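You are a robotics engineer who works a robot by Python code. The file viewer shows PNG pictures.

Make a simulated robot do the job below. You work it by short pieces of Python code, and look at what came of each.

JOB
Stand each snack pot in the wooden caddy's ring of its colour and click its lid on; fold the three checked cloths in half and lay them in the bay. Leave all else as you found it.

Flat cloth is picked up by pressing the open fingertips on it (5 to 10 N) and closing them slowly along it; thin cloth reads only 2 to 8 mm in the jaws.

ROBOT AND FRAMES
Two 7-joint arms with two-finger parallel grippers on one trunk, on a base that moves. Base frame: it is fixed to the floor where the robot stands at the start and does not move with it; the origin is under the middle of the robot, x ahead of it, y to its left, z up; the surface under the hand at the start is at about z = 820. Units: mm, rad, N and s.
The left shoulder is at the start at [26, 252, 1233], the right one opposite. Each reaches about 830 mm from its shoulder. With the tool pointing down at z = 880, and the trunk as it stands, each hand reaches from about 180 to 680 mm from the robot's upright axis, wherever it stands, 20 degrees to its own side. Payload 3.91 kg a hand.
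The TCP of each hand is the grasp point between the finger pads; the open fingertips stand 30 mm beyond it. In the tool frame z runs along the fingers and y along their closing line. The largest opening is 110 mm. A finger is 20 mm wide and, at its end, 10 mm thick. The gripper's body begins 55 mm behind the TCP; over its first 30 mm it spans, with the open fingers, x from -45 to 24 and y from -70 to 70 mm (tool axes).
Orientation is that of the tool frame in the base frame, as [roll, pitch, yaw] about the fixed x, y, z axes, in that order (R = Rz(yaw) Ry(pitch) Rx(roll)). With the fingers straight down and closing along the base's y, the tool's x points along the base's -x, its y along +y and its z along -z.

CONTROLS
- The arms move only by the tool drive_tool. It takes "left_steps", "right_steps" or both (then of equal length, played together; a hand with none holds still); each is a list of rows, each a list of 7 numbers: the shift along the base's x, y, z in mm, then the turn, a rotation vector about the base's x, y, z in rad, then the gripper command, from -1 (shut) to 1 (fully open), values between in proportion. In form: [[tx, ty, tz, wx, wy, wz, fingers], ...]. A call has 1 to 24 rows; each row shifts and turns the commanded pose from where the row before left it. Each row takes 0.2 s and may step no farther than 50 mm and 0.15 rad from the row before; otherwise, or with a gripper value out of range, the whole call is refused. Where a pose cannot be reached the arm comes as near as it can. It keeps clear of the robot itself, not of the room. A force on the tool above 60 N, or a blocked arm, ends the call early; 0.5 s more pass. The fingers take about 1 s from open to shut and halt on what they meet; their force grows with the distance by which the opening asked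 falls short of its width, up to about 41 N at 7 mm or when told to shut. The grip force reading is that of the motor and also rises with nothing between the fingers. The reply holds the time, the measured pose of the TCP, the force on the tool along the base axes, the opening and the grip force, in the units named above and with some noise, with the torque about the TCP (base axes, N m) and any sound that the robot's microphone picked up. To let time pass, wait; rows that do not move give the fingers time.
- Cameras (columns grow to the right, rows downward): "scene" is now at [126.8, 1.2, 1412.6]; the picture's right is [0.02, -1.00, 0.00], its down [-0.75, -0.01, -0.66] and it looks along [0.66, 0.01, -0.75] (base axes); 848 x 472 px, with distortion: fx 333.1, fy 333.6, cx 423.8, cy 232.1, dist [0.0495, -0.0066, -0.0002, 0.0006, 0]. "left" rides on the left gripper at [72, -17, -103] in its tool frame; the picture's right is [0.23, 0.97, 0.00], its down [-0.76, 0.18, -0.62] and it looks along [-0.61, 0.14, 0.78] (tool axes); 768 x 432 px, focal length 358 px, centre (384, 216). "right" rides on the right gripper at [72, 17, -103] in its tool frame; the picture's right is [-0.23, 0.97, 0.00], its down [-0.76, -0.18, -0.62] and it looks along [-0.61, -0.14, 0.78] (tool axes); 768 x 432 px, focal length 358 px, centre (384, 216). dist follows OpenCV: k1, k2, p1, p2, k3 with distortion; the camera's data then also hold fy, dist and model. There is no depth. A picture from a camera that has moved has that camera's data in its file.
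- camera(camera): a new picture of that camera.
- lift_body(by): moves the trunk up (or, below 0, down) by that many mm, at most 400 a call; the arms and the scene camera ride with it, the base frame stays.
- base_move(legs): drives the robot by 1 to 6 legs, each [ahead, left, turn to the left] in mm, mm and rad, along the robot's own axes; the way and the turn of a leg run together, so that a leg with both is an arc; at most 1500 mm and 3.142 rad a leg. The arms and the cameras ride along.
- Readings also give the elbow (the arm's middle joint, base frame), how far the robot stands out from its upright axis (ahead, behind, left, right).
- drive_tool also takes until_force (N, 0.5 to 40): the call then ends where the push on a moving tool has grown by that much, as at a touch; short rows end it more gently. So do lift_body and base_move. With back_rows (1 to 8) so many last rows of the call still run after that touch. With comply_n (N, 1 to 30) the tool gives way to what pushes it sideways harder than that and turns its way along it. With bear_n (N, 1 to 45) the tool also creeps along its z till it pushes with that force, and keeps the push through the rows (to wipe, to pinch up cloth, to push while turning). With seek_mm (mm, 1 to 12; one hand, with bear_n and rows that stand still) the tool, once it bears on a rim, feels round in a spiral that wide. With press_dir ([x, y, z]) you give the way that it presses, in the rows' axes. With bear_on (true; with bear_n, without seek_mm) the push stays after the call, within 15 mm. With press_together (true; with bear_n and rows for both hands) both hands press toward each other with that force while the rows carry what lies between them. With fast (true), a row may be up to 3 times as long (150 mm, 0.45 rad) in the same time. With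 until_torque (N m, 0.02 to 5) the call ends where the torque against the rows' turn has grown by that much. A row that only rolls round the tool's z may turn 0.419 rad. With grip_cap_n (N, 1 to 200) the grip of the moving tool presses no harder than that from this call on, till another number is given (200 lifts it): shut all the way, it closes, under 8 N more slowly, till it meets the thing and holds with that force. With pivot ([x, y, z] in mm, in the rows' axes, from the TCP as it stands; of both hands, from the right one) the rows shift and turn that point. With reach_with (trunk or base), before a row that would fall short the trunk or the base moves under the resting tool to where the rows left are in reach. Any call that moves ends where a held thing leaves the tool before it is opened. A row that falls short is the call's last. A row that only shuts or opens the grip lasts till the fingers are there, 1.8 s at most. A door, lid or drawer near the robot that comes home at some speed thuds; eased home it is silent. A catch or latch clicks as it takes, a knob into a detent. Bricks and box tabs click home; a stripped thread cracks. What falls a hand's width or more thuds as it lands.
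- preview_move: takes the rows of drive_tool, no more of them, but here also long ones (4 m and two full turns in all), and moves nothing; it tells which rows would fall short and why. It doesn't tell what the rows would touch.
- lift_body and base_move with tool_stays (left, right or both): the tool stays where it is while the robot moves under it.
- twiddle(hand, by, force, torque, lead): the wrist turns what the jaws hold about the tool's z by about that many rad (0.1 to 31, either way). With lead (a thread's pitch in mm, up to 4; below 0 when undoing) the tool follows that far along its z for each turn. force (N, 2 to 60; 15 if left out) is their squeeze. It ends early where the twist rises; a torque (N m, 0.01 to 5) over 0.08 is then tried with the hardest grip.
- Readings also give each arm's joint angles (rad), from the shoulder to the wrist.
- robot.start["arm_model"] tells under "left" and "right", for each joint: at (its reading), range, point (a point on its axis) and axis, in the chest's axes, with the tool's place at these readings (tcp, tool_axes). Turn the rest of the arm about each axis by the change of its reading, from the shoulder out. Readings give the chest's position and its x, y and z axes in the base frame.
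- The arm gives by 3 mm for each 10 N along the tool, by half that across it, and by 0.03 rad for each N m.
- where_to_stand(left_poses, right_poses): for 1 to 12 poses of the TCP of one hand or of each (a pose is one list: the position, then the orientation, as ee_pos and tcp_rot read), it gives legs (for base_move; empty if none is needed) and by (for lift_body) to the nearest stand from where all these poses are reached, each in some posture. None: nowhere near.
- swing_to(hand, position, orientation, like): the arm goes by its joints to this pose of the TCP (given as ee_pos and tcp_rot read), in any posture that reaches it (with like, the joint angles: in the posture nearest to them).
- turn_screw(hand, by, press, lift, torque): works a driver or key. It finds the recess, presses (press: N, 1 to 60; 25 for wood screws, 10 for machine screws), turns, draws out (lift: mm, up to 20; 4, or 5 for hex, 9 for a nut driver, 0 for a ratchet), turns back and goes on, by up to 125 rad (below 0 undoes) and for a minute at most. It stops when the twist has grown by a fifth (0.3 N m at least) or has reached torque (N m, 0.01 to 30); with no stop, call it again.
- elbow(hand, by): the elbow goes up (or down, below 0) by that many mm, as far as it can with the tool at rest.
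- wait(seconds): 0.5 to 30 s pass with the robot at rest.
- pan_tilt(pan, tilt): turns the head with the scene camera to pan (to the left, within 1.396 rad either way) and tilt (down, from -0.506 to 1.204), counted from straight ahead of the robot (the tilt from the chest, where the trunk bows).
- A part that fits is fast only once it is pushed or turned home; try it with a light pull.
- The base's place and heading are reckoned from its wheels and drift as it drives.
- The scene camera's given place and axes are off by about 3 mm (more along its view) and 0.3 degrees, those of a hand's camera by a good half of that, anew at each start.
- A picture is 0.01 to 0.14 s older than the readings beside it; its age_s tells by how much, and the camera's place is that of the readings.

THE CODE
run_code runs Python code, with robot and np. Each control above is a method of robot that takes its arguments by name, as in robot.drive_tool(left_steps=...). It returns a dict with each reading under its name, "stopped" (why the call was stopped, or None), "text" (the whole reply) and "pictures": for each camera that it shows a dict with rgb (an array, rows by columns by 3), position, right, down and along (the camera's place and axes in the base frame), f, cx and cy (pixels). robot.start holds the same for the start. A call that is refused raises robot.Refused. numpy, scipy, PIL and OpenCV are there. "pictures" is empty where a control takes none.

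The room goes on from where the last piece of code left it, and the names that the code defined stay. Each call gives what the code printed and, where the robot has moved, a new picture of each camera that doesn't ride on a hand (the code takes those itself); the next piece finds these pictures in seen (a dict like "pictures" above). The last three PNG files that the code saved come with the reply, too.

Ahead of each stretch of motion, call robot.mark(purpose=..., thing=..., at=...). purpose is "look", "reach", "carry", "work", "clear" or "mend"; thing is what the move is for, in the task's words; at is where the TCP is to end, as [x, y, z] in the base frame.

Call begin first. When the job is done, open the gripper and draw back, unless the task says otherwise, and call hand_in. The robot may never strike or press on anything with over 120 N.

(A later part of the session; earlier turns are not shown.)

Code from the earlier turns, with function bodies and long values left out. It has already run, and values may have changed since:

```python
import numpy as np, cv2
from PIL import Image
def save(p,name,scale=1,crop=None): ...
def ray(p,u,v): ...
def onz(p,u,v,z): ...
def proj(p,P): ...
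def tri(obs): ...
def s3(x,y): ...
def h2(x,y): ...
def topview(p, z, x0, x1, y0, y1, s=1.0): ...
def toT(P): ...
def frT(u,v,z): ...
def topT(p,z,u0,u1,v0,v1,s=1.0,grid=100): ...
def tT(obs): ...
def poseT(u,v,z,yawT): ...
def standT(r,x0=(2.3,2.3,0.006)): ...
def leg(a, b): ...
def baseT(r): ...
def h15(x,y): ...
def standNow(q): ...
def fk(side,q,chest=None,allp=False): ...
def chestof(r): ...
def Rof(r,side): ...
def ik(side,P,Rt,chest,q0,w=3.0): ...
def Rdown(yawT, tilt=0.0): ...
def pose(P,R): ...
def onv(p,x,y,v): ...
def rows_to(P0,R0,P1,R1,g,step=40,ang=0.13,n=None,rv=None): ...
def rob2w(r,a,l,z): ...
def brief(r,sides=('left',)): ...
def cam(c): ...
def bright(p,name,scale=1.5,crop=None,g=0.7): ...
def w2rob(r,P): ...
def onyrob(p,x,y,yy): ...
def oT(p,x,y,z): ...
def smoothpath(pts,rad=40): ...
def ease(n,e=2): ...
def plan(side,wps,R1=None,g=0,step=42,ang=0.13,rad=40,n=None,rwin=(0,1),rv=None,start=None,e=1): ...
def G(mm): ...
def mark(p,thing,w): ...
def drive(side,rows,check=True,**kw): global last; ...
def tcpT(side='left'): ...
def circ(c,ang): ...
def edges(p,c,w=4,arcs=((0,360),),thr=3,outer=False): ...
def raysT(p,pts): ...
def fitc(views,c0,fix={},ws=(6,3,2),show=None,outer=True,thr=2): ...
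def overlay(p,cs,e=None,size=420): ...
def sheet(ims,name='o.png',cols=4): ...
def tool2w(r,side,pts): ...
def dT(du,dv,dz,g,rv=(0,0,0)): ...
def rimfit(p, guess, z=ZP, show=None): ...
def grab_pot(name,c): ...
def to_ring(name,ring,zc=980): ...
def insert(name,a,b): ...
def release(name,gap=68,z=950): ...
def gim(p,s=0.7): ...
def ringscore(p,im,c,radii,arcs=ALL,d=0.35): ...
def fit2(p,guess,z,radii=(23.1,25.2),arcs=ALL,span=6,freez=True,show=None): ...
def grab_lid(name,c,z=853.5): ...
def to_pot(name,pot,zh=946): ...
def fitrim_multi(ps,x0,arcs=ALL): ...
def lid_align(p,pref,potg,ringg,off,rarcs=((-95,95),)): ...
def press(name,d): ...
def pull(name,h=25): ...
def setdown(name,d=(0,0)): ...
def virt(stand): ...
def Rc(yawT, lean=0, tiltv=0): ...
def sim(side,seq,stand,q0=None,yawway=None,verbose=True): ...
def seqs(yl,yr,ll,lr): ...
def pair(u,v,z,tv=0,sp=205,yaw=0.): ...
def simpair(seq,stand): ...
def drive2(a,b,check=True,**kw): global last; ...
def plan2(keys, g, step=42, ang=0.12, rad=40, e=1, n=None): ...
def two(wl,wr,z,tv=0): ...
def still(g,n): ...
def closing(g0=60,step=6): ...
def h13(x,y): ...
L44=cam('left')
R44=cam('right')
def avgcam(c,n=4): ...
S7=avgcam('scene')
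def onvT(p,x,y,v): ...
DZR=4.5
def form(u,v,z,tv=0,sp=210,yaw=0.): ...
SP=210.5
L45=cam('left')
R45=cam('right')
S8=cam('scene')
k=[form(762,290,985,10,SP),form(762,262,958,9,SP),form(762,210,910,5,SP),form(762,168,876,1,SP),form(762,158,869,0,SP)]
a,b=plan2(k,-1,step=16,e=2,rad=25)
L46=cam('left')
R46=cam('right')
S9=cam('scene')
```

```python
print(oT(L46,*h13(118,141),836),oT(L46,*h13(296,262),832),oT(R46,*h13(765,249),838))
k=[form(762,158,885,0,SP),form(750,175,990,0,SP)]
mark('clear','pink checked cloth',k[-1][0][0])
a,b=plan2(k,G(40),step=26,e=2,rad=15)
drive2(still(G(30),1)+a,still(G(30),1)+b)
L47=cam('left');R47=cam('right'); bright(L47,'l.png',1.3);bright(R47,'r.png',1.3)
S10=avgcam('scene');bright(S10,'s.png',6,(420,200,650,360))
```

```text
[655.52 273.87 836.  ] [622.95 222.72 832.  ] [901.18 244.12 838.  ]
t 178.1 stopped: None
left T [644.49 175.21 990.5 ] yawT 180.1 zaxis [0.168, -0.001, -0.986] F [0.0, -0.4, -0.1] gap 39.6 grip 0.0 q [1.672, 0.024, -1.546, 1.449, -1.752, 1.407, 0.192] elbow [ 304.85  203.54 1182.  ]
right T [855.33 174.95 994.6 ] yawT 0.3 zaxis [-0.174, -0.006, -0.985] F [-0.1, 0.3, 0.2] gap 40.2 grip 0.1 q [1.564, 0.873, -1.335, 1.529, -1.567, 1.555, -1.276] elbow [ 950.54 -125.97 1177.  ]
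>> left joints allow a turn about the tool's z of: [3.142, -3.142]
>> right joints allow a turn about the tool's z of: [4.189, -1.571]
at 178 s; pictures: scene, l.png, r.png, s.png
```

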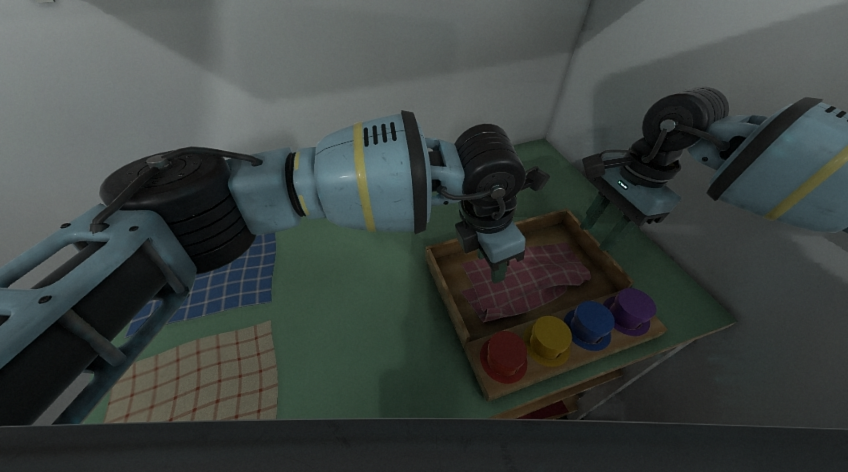

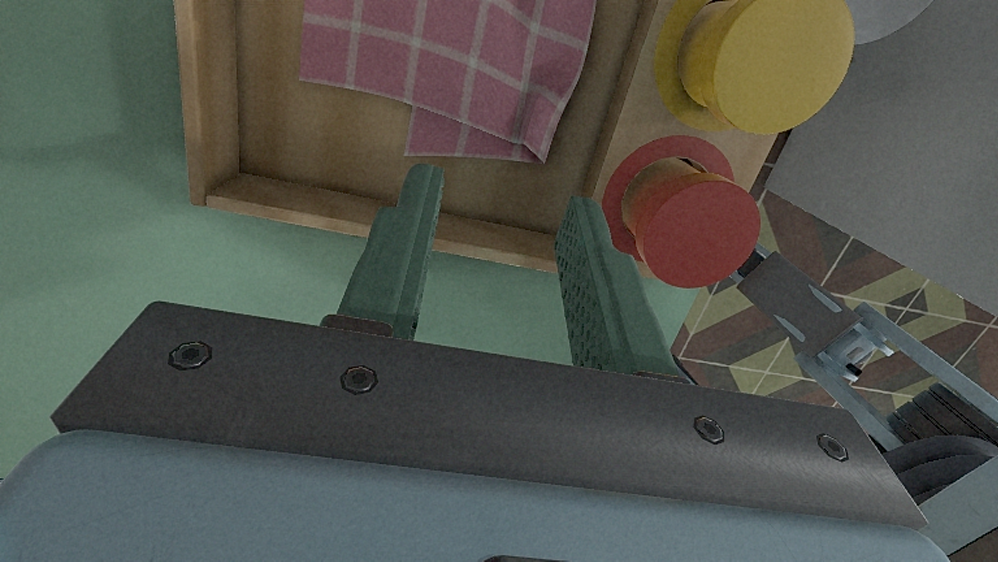

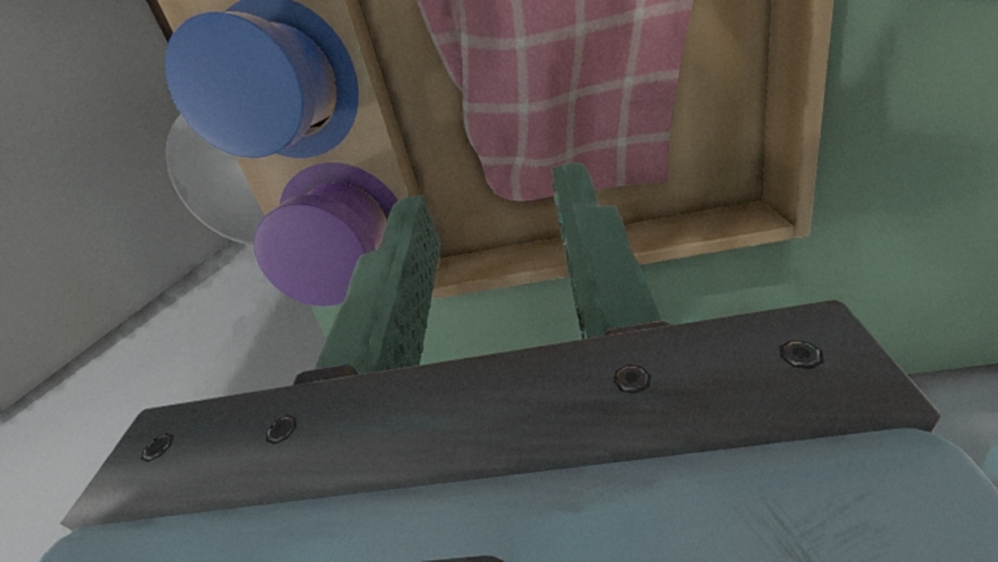

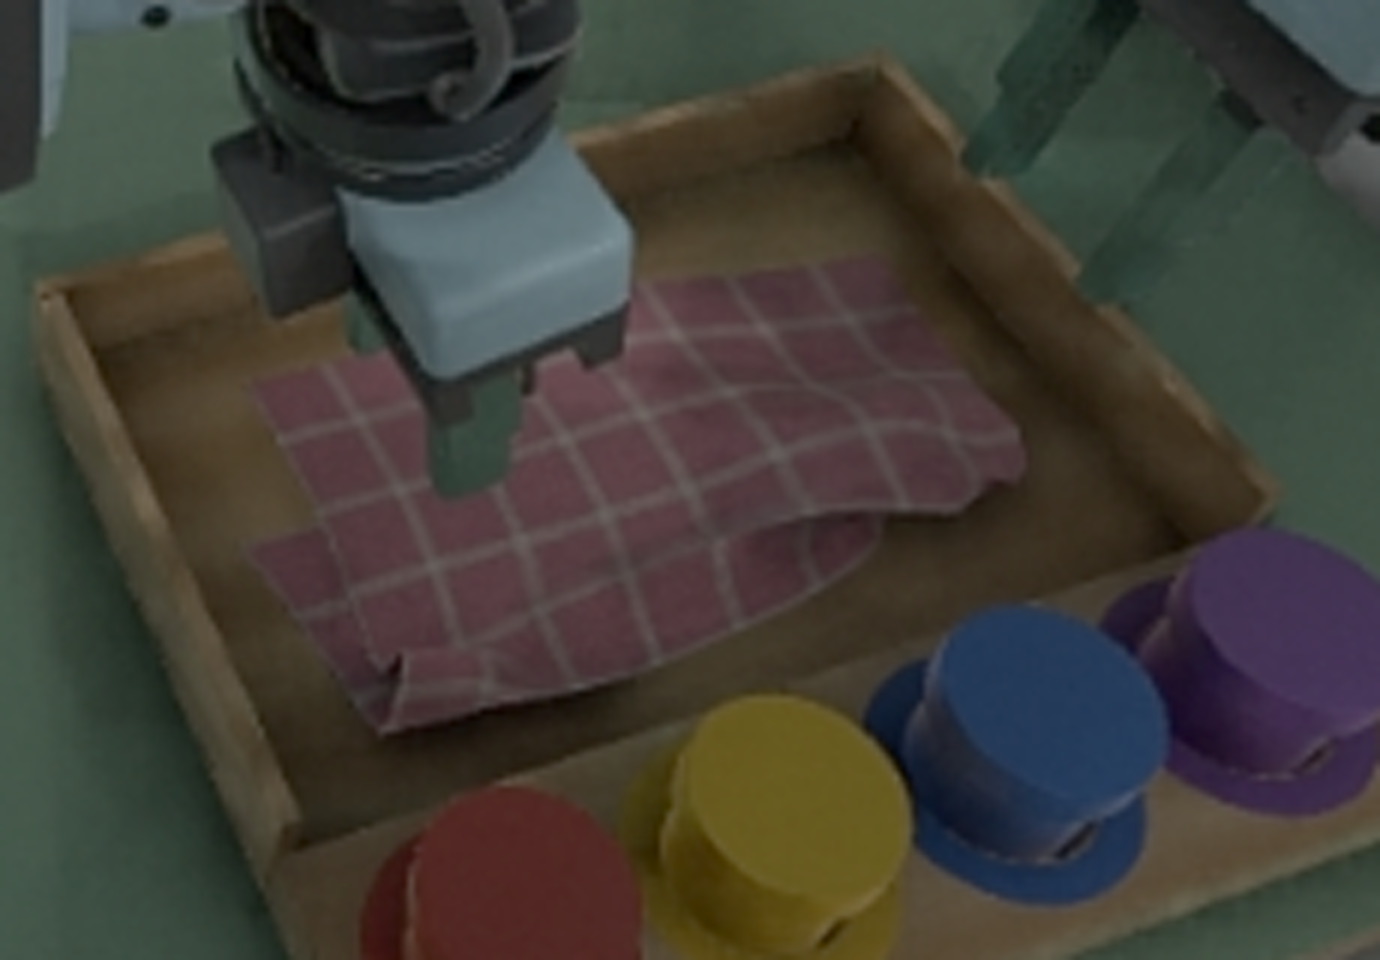

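```python
for n,xy in dict(corner=(299,80),e1=(352,87),e2=(409,100),s1=(303,23),bottom=(404,156),floorfar=(240,174),walltop=(206,197)).items(): print('L',n,oT(L47,*h13(*xy),832 if n!='walltop' else 868))
for n,xy in dict(corner=(667,181),e1=(620,187),s1=(671,135),s2=(679,73),floorfar=(762,201),walltop=(796,226),foldend=(495,196)).items(): print('R',n,oT(R47,*h13(*xy),836 if n!='walltop' else 872))
Image.fromarray(np.hstack([topT(L47,832,560,960,60,360,2,50),topT(R47,836,560,960,60,360,2,50),topT(S10,838,560,960,60,360,2,50)])).save('t.png')
```

```text
L corner [649.43 279.59 832.  ]
L e1 [652.09 252.15 832.  ]
L e2 [652.24 221.6  832.  ]
L s1 [676.92 278.27 832.  ]
L bottom [621.31 220.34 832.  ]
L floorfar [590.58 311.33 832.  ]
L walltop [588.72 312.74 868.  ]
R corner [900.07 260.3  836.  ]
R e1 [898.11 233.07 836.  ]
R s1 [873.79 263.8  836.  ]
R s2 [842.26 269.38 836.  ]
R floorfar [923.85 314.41 836.  ]
R walltop [925.68 316.23 872.  ]
R foldend [888.35 158.71 836.  ]
at 178 s; pictures: t.png
```

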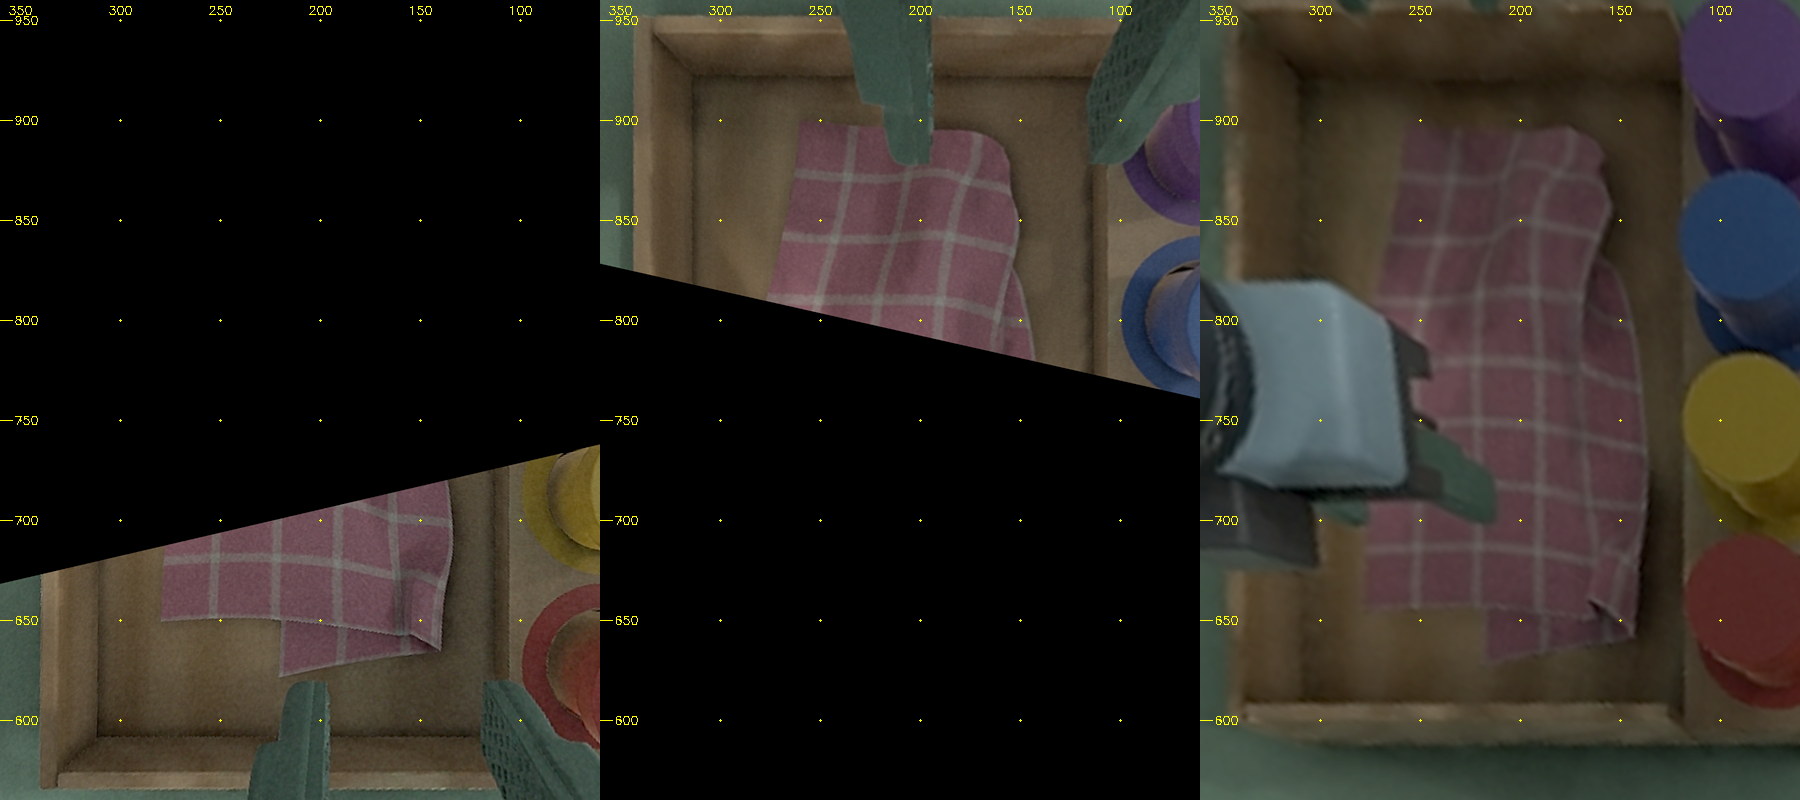

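```python
def two(wl,wr,z,tv=0):
    yaw=np.degrees(np.arctan2(wr[1]-wl[1],wr[0]-wl[0])); sp=np.hypot(wr[1]-wl[1],wr[0]-wl[0])
    return form((wl[0]+wr[0])/2,(wl[1]+wr[1])/2,z,tv,sp,yaw)
wl,wr=(663,254),(887,236)
mark('mend','pink checked cloth',(*wl,863))
a,b=plan2([two(wl,wr,915),two(wl,wr,869)],G(40),step=34,e=2)
drive2(a,b)
drive2(still(G(40),5),still(G(40),5),check=False,bear_n=7)
L48=cam('left');R48=cam('right')
cl=[[0.,0.,0.,0.,0.,0.,G(x)] for x in (31,22,13)]+still(-1,1)
drive2(cl,cl,check=False,bear_n=7)
L49=cam('left');R49=cam('right')
def quad(ps,name='l.png',g=.7):
    ims=[p['rgb'] for p in ps]; a=np.vstack([np.hstack(ims[i:i+2]) for i in range(0,len(ims),2)]); bright(dict(rgb=a),name,1.1,g=g)
quad([L48,R48,L49,R49])
```

```text
t 180.0 stopped: None
left T [663.63 254.51 868.8 ] yawT 175.4 zaxis [0.172, -0.01, -0.985] F [-0.4, -0.4, 0.5] gap 39.6 grip 0.0 q [1.496, -0.12, -1.613, 0.883, -1.775, 1.201, -0.293] elbow [ 343.69  168.41 1125.3 ]
right T [887.15 236.7  873.2 ] yawT 355.5 zaxis [-0.178, 0.012, -0.984] F [0.4, 0.3, 0.1] gap 40.2 grip 0.0 q [1.435, 0.614, -1.368, 0.979, -1.635, 1.361, -1.508] elbow [ 898.69  -65.99 1127.  ]
>> left joints allow a turn about the tool's z of: [2.618, -3.316]
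>> right joints allow a turn about the tool's z of: [4.538, -1.396]
t 181.2 stopped: None
left T [664.31 253.6  862.5 ] yawT 175.4 zaxis [0.172, -0.013, -0.985] F [0.0, 1.4, 7.3] gap 39.6 grip 0.0 q [1.484, -0.134, -1.614, 0.853, -1.775, 1.192, -0.311] elbow [ 346.15  165.19 1121.8 ]
right T [885.33 236.94 865.7 ] yawT 355.5 zaxis [-0.176, 0.019, -0.984] F [1.3, -0.4, 9.0] gap 40.2 grip 0.0 q [1.421, 0.604, -1.37, 0.965, -1.641, 1.342, -1.513] elbow [ 896.48  -65.58 1124.  ]
>> left joints allow a turn about the tool's z of: [2.618, -3.316]
>> right joints allow a turn about the tool's z of: [4.538, -1.396]
t 187.7 stopped: None
left T [664.92 252.33 862.7 ] yawT 175.4 zaxis [0.179, -0.015, -0.984] F [0.1, -1.4, 7.4] gap 2.2 grip 41.1 q [1.484, -0.129, -1.613, 0.862, -1.775, 1.185, -0.305] elbow [ 345.69  166.09 1121.  ]
right T [884.48 236.92 865.7 ] yawT 355.4 zaxis [-0.176, 0.02, -0.984] F [-0.9, 0.0, 7.3] gap 3.2 grip 7.4 q [1.422, 0.606, -1.37, 0.972, -1.642, 1.34, -1.504] elbow [ 896.33  -65.74 1123.2 ]
>> left joints allow a turn about the tool's z of: [2.618, -3.316]
>> right joints allow a turn about the tool's z of: [4.538, -1.396]
at 188 s; pictures: scene, l.png
```

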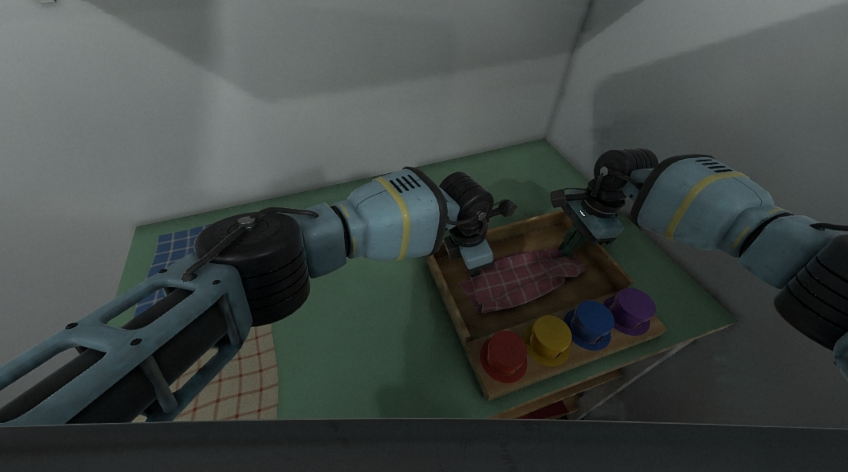

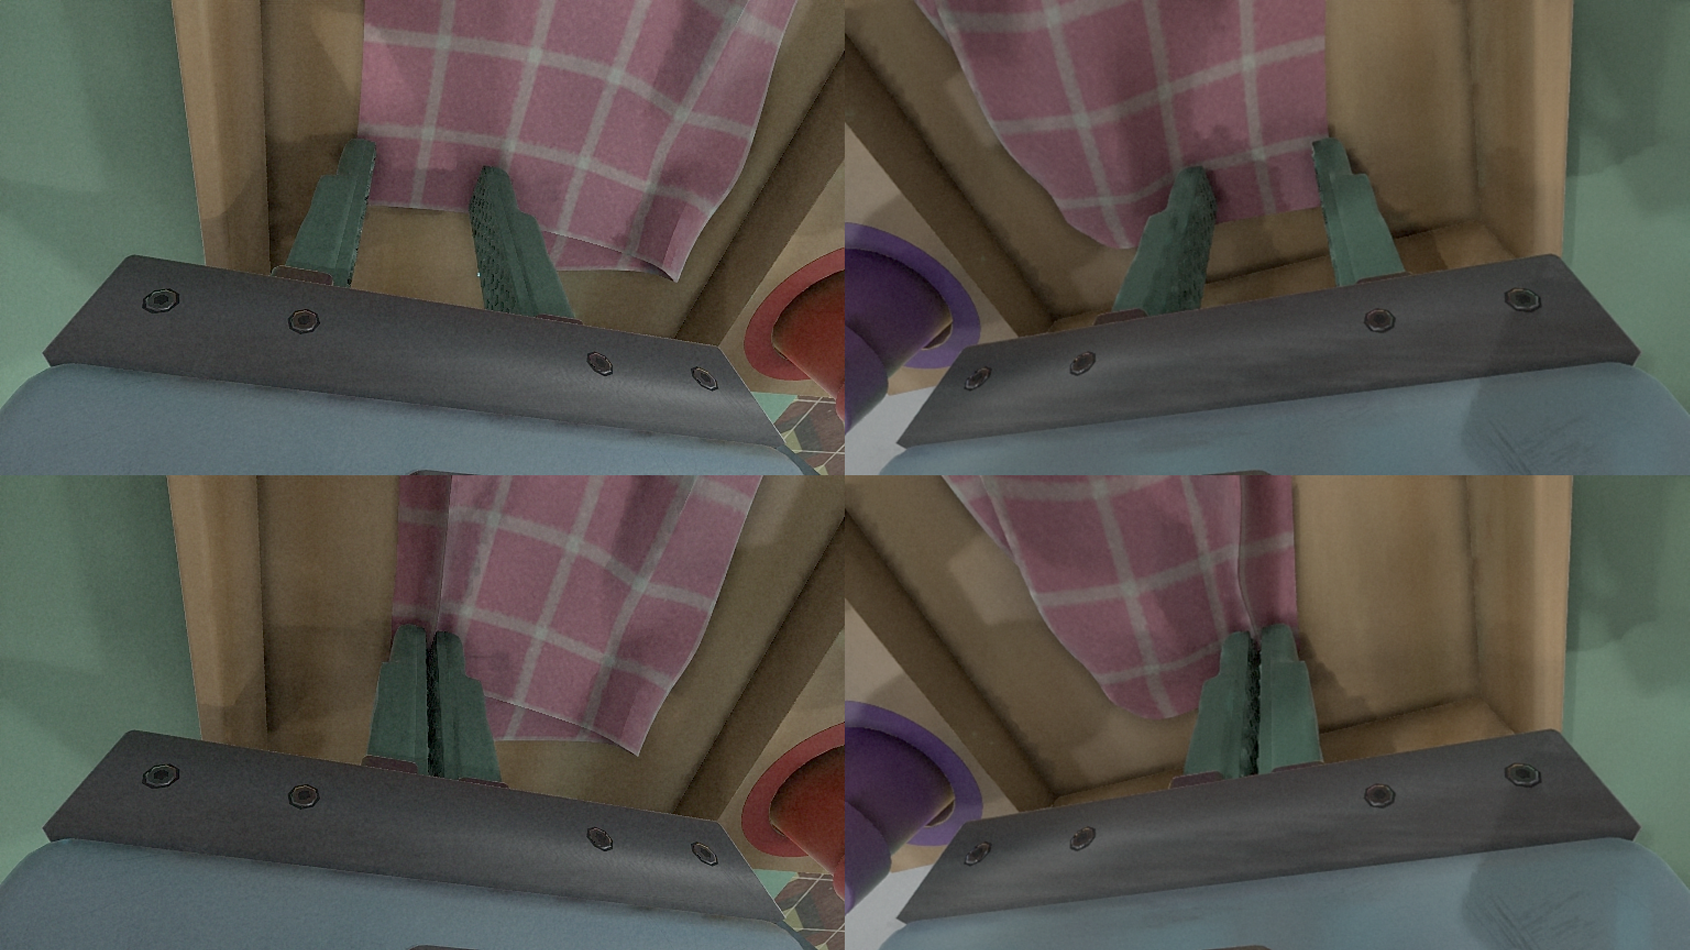

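```python
SP=220
k=[form(774,236,900,0,SP,-3.5),form(768,212,990,3,SP,-2),form(760,215,1070,6,SP,0),form(757,245,1105,9,SP,0)]
mark('mend','pink checked cloth',k[-1][0][0])
a,b=plan2(k,-1,step=24,e=3,rad=40); print(len(a))
drive2(a,b)
L50=cam('left');R50=cam('right'); quad([L50,R50])
S11=avgcam('scene');bright(S11,'s.png',4,(380,90,700,380))
```

```text
14
t 191.1 stopped: None
left T [ 646.99  245.74 1101.7 ] yawT 178.2 zaxis [0.166, 0.157, -0.974] F [0.1, -0.5, 0.0] gap 2.2 grip 41.1 q [1.878, 0.014, -1.473, 1.309, -1.709, 1.52, 0.038] elbow [ 308.65  205.06 1252.1 ]
right T [ 867.74  244.9  1105.9 ] yawT 1.3 zaxis [-0.168, 0.145, -0.975] F [-0.4, -0.2, 0.1] gap 2.8 grip 5.1 q [1.74, 0.735, -1.239, 1.297, -1.571, 1.642, -1.358] elbow [ 930.56  -81.18 1218.9 ]
>> left joints allow a turn about the tool's z of: [2.967, -2.967]
>> right joints allow a turn about the tool's z of: [4.363, -1.571]
at 193 s; pictures: scene, l.png, s.png
```

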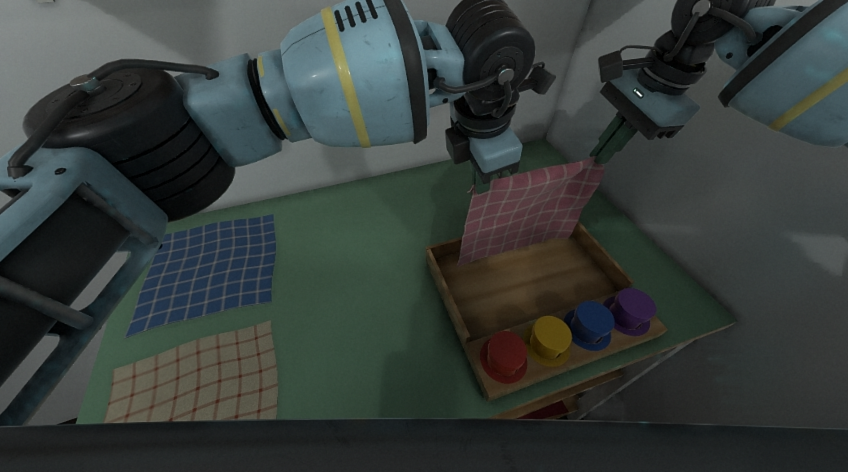

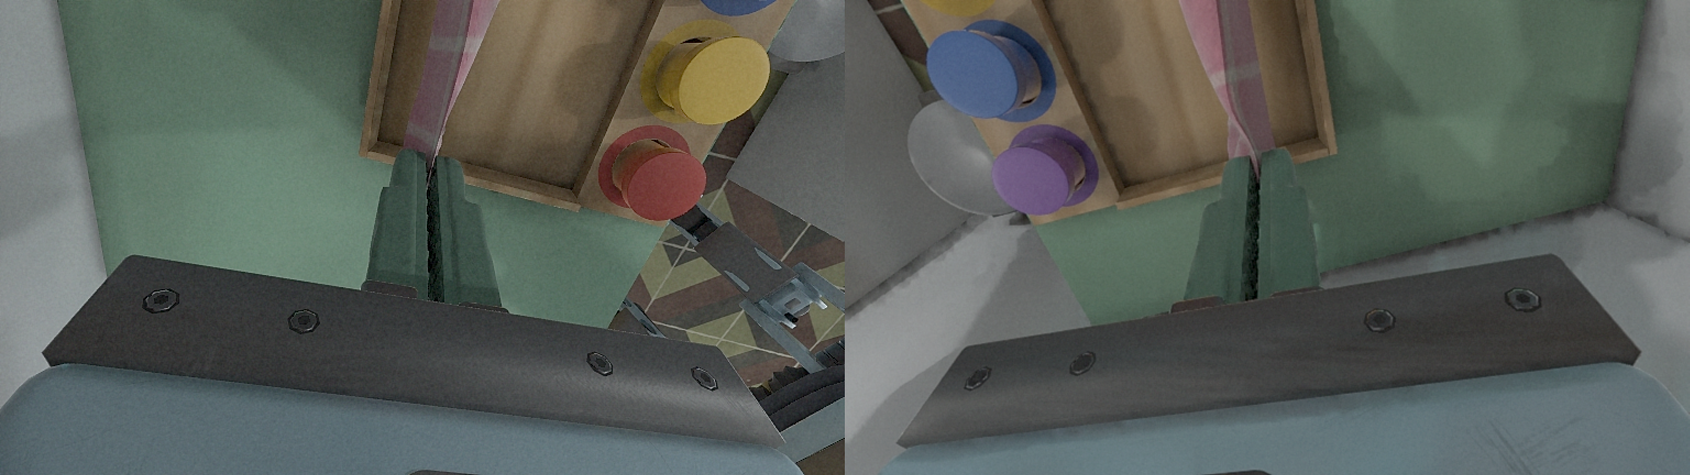

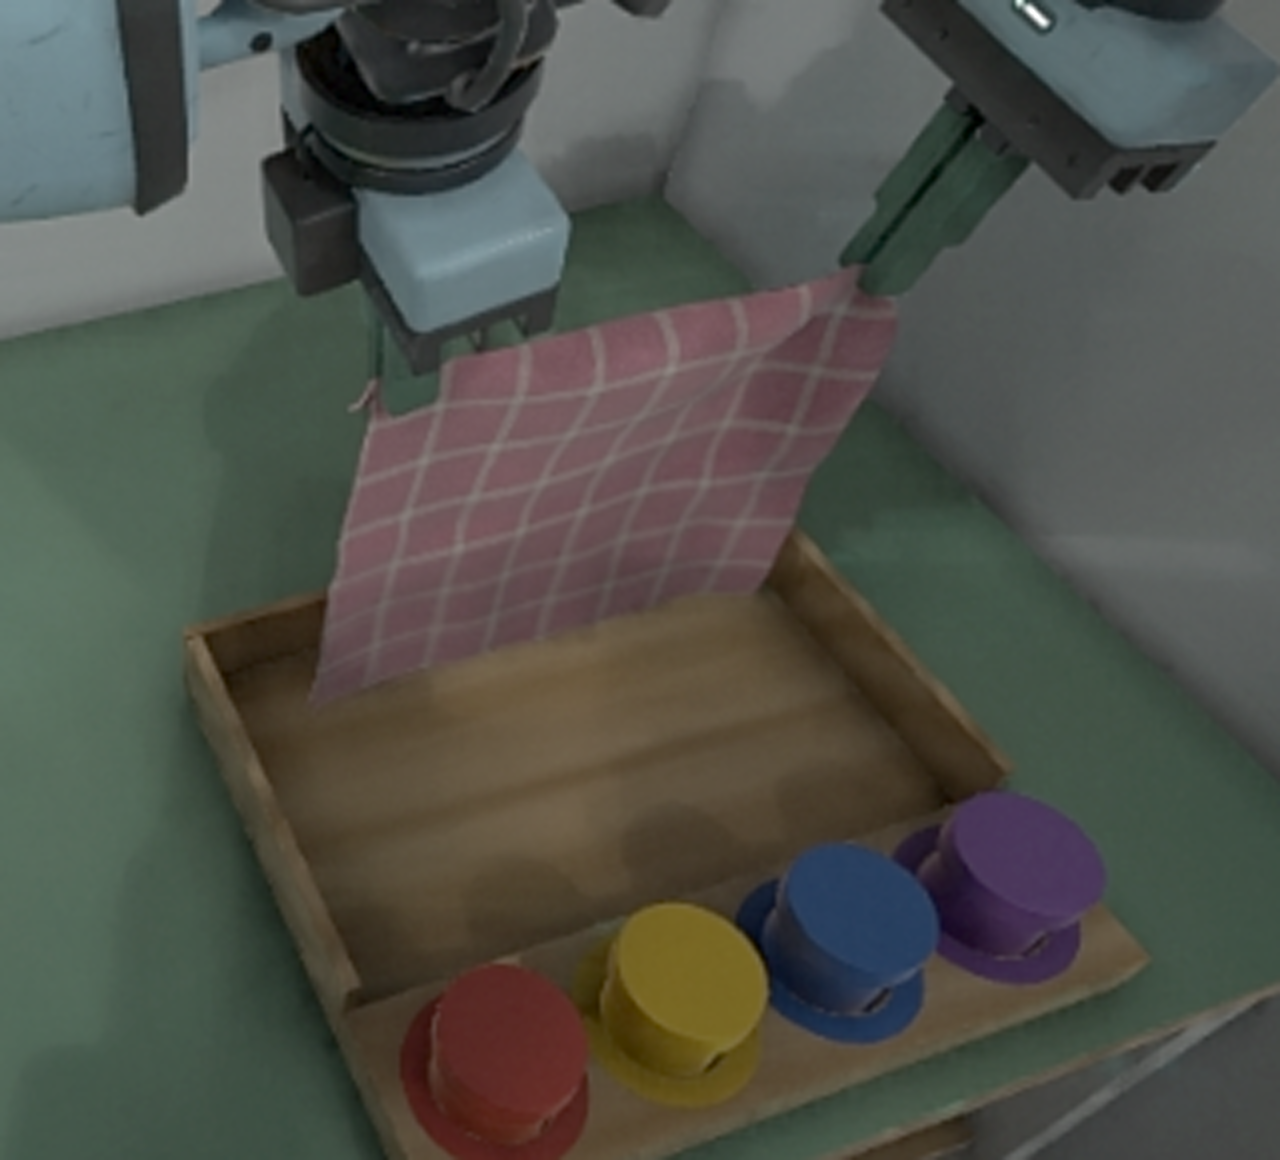

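```python
for v in (245,255,265): print(onv(S11,380+309/4,90+705/4,v),onv(S11,380+757/4,90+593/4,v))
k=[form(757,292,1100,10,SP),form(757,283,1078,10,SP),form(757,240,1044,8,SP),form(757,148,958,0,SP)]
mark('mend','pink checked cloth',k[-1][0][0])
a,b=plan2(k,-1,step=17,e=2,rad=14); print(len(a))
drive2(a,b)
L51=cam('left');R51=cam('right'); quad([L51,R51])
S12=avgcam('scene');bright(S12,'s.png',4,(380,120,700,380))
```

```text
[630.34 245.   883.58] [886.77 245.   867.93]
[635.85 255.   867.77] [899.99 255.   851.65]
[641.36 265.   851.96] [913.21 265.   835.37]
17
t 197.3 stopped: None
left T [647.37 148.49 957.1 ] yawT 180.0 zaxis [0.172, -0.002, -0.985] F [-0.1, -0.1, 0.0] gap 2.2 grip 41.2 q [1.621, 0.003, -1.595, 1.489, -1.812, 1.363, 0.262] elbow [ 310.31  198.18 1162.9 ]
right T [866.81 147.99 962.7 ] yawT 0.1 zaxis [-0.175, 0.006, -0.985] F [0.1, 0.0, 0.0] gap 2.8 grip 5.3 q [1.491, 0.958, -1.339, 1.607, -1.593, 1.478, -1.288] elbow [ 961.02 -155.27 1166.9 ]
>> left joints allow a turn about the tool's z of: [3.142, -3.142]
>> right joints allow a turn about the tool's z of: [4.189, -1.571]
at 197 s; pictures: scene, l.png, s.png
```

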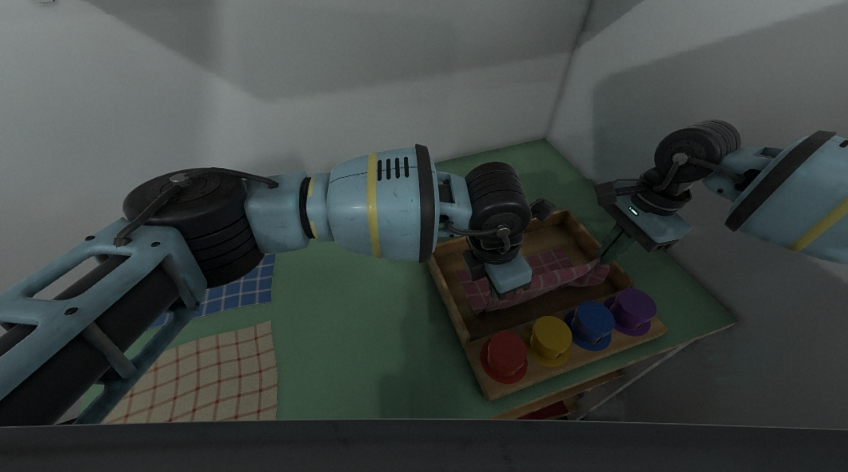

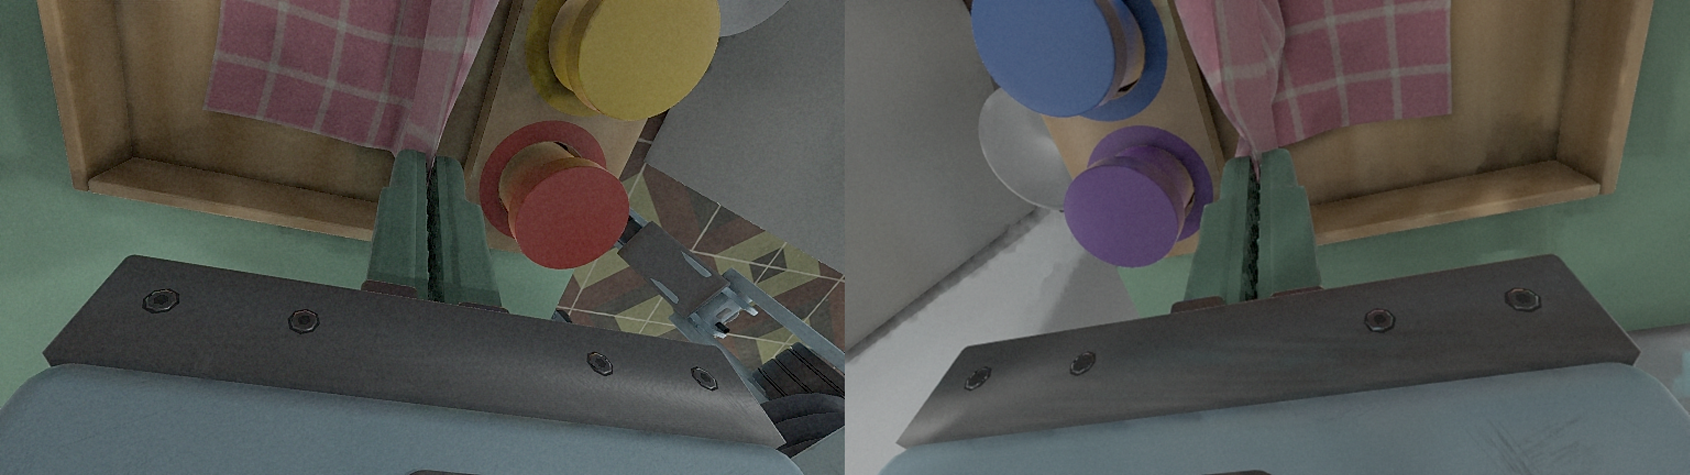

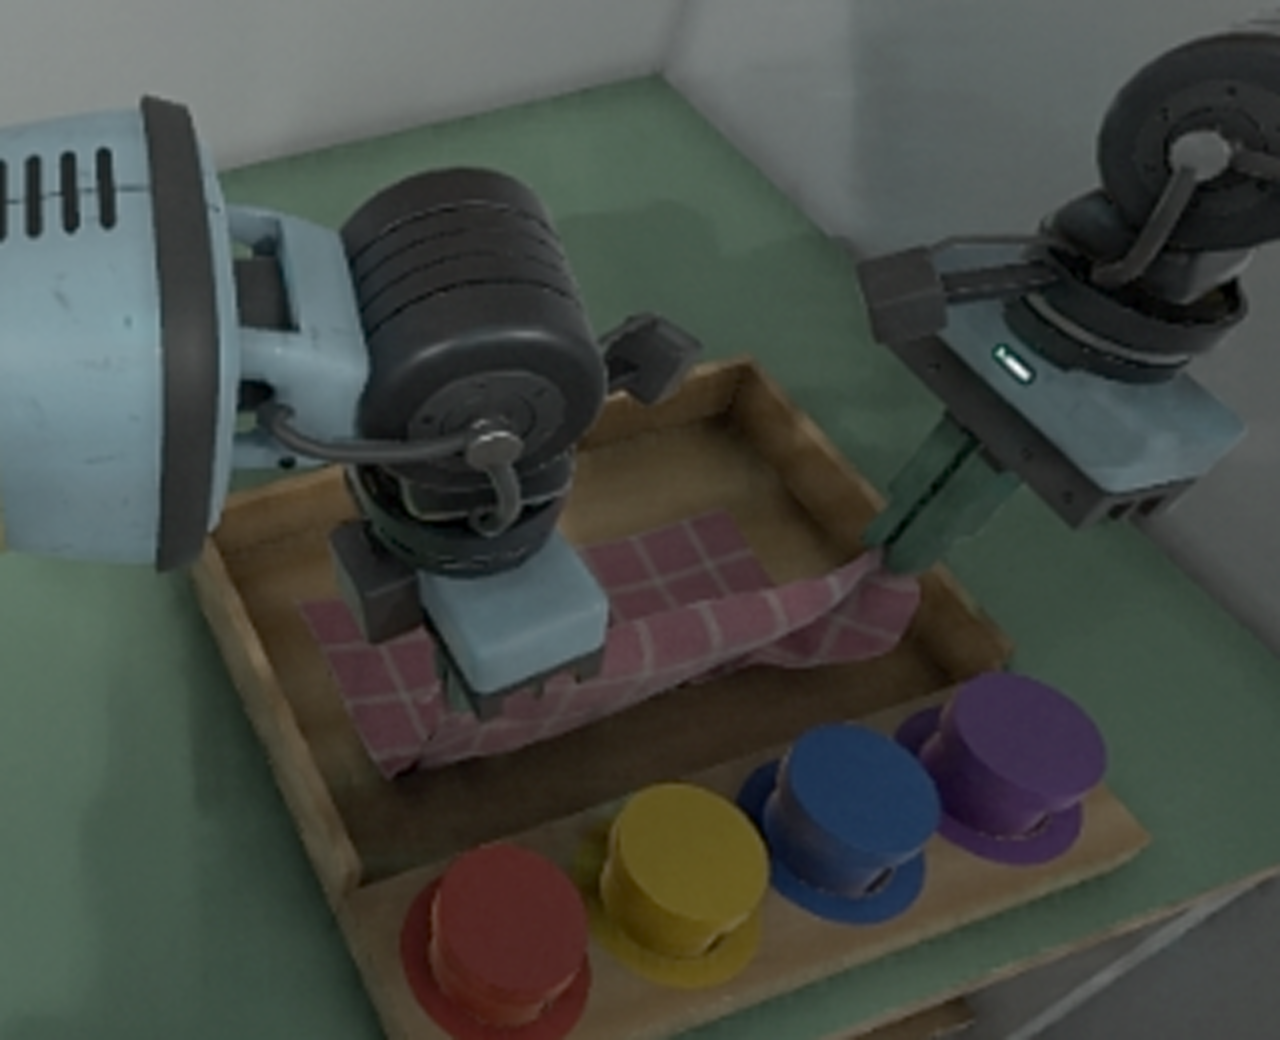

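```python
def qL(x,y): return ((x+.5)/1.1-.5,(y+.5)/1.1-.5)
def qR(x,y): return ((x+.5)/1.1-.5-768,(y+.5)/1.1-.5)
cL=oT(L51,*qL(203,109),832); cR=oT(R51,*qR(1451,114),836); print(cL,cR, oT(L51,*qL(258,118),832),oT(R51,*qR(1346,126),836))
vl,vr=cL[1]-24,cR[1]-24; uc=(cL[0]+cR[0])/2; yaw=np.degrees(np.arctan2(vr-vl,SP)); vc=(vl+vr)/2; print(uc,vc,yaw)
v0=148
k=[form(757+(uc-757)*.3,v0+(vc-v0)*.33,953,0,SP,yaw*.3),form(757+(uc-757)*.7,v0+(vc-v0)*.72,922,0,SP,yaw*.7),form(uc,vc-4,888,0,SP,yaw),form(uc,vc,873,0,SP,yaw)]
mark('mend','pink checked cloth',k[-1][0][0])
a,b=plan2(k,-1,step=16,e=2,rad=25); print(len(a))
drive2(a,b)
L52=cam('left');R52=cam('right'); quad([L52,R52])
S13=avgcam('scene');bright(S13,'s.png',4,(380,120,700,380))
```

```text
[629.62 269.53 832.  ] [882.21 252.39 836.  ] [631.15 238.96 832.  ] [875.84 191.47 836.  ]
755.9133085910778 236.96082115718787 -4.454150441968178
11
t 200.0 stopped: None
left T [645.52 245.91 873.  ] yawT 176.0 zaxis [0.18, -0.016, -0.983] F [0.0, -0.6, 0.3] gap 2.2 grip 41.3 q [1.506, -0.03, -1.621, 1.054, -1.791, 1.204, -0.201] elbow [ 316.99  183.83 1125.  ]
right T [865.36 228.45 877.4 ] yawT 355.5 zaxis [-0.173, 0.017, -0.985] F [-0.1, 0.2, 0.6] gap 2.8 grip 5.5 q [1.424, 0.654, -1.37, 1.124, -1.66, 1.358, -1.4] elbow [ 907.41  -77.37 1126.1 ]
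>> left joints allow a turn about the tool's z of: [2.793, -3.316]
>> right joints allow a turn about the tool's z of: [4.363, -1.571]
at 200 s; pictures: scene, l.png, s.png
```

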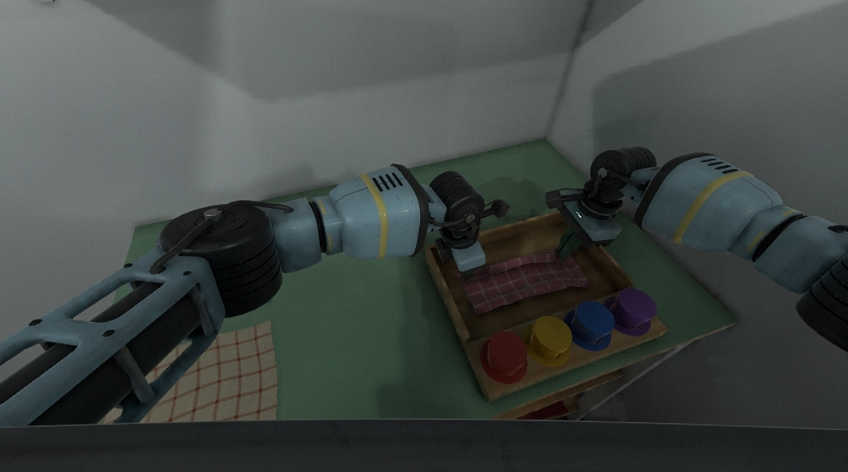

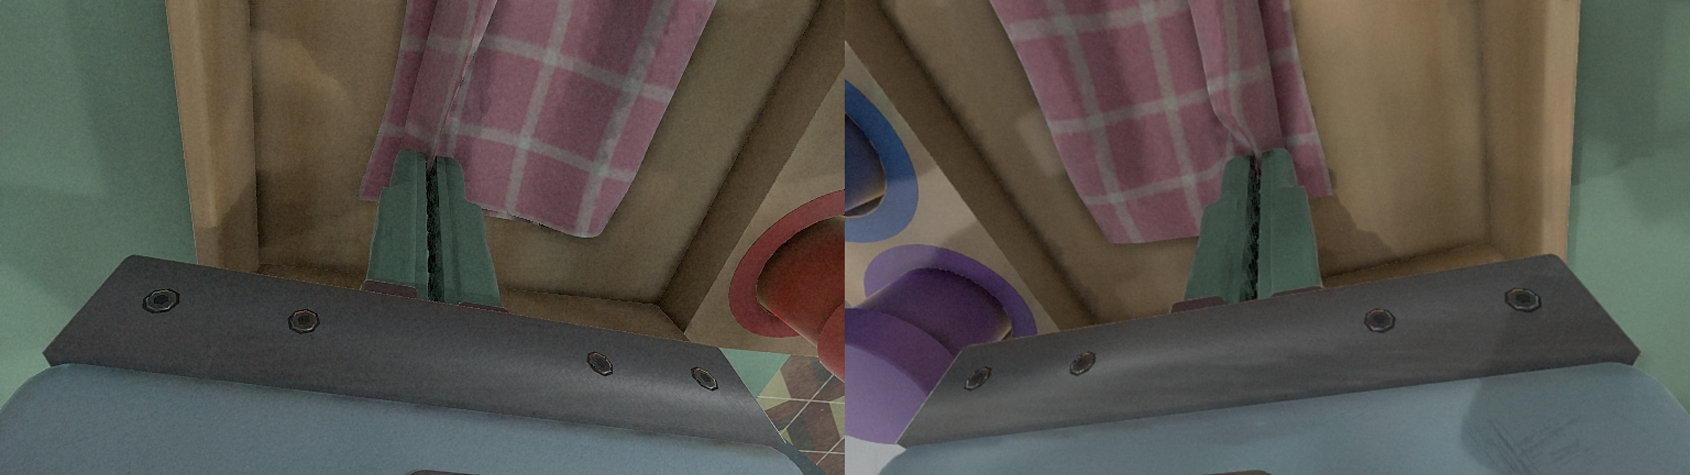

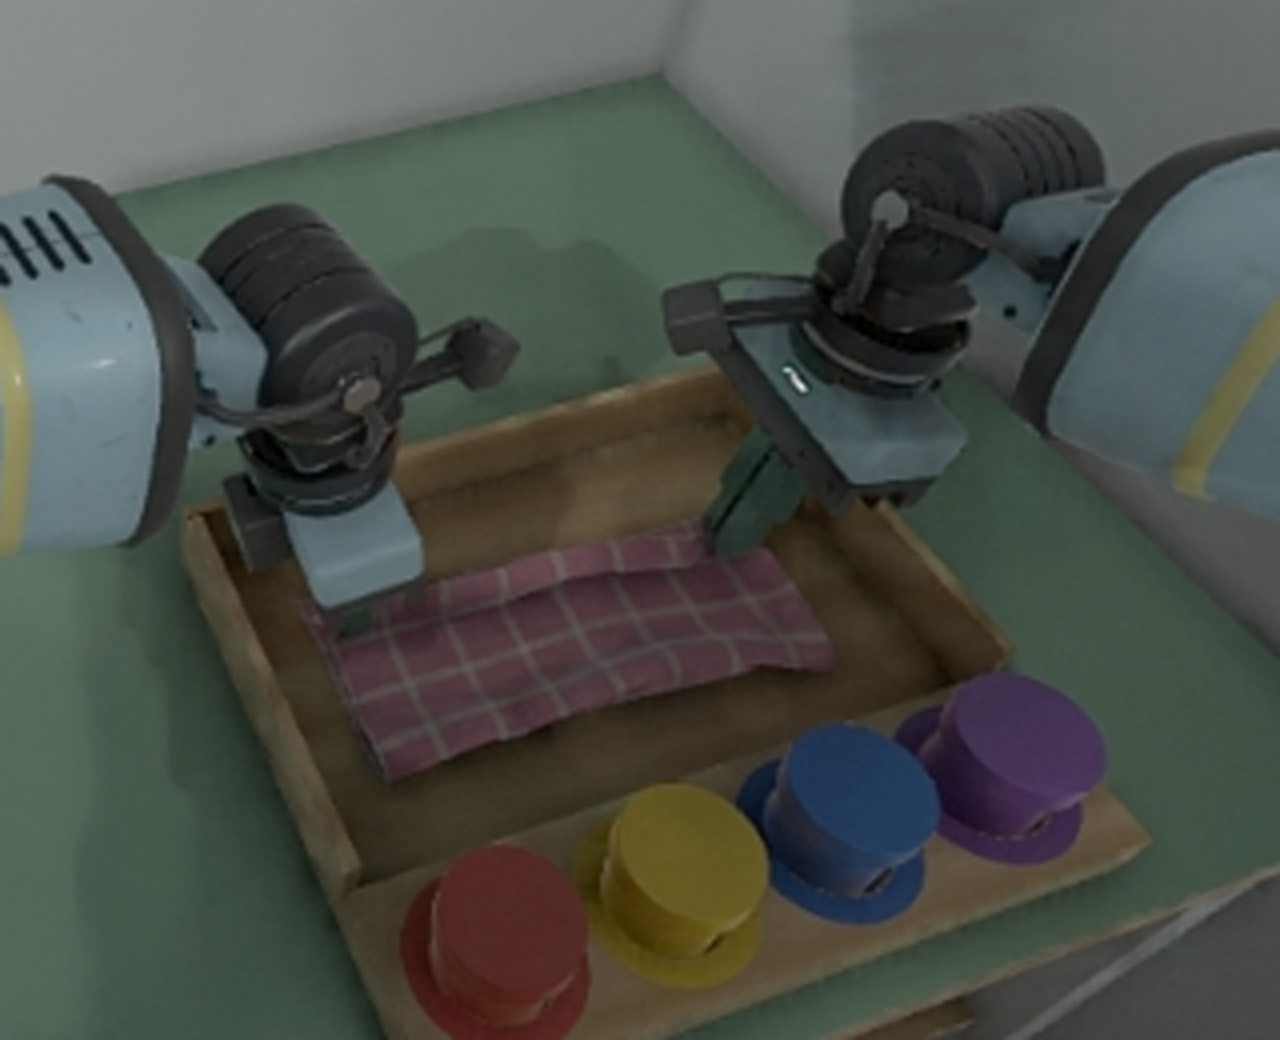

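```python
k=[form(uc,vc,890,0,SP,yaw),form(uc-10,vc-15,985,0,SP,0)]
mark('clear','pink checked cloth',k[-1][0][0])
a,b=plan2(k,G(40),step=28,e=2,rad=15)
drive2(still(G(40),1)+a,still(G(40),1)+b)
L53=cam('left');R53=cam('right'); quad([L53,R53])
S14=avgcam('scene');bright(S14,'s.png',6,(420,200,650,360))
Image.fromarray(np.hstack([topT(L53,834,560,960,60,360,2,50),topT(R53,838,560,960,60,360,2,50),topT(S14,840,560,960,60,360,2,50)])).save('t.png')
```

```text
t 202.5 stopped: None
left T [635.9  221.41 985.3 ] yawT 179.7 zaxis [0.17, 0.003, -0.985] F [-0.3, -0.7, -0.4] gap 40.2 grip 0.0 q [1.674, 0.056, -1.543, 1.347, -1.733, 1.386, 0.051] elbow [ 295.44  208.51 1181.  ]
right T [855.67 221.69 989.  ] yawT 359.9 zaxis [-0.174, -0.003, -0.985] F [-0.3, -0.2, 0.1] gap 39.6 grip 0.0 q [1.58, 0.728, -1.323, 1.306, -1.597, 1.567, -1.349] elbow [ 926.16  -83.9  1172.1 ]
>> left joints allow a turn about the tool's z of: [2.967, -2.967]
>> right joints allow a turn about the tool's z of: [4.363, -1.571]
at 203 s; pictures: scene, l.png, s.png, t.png
```

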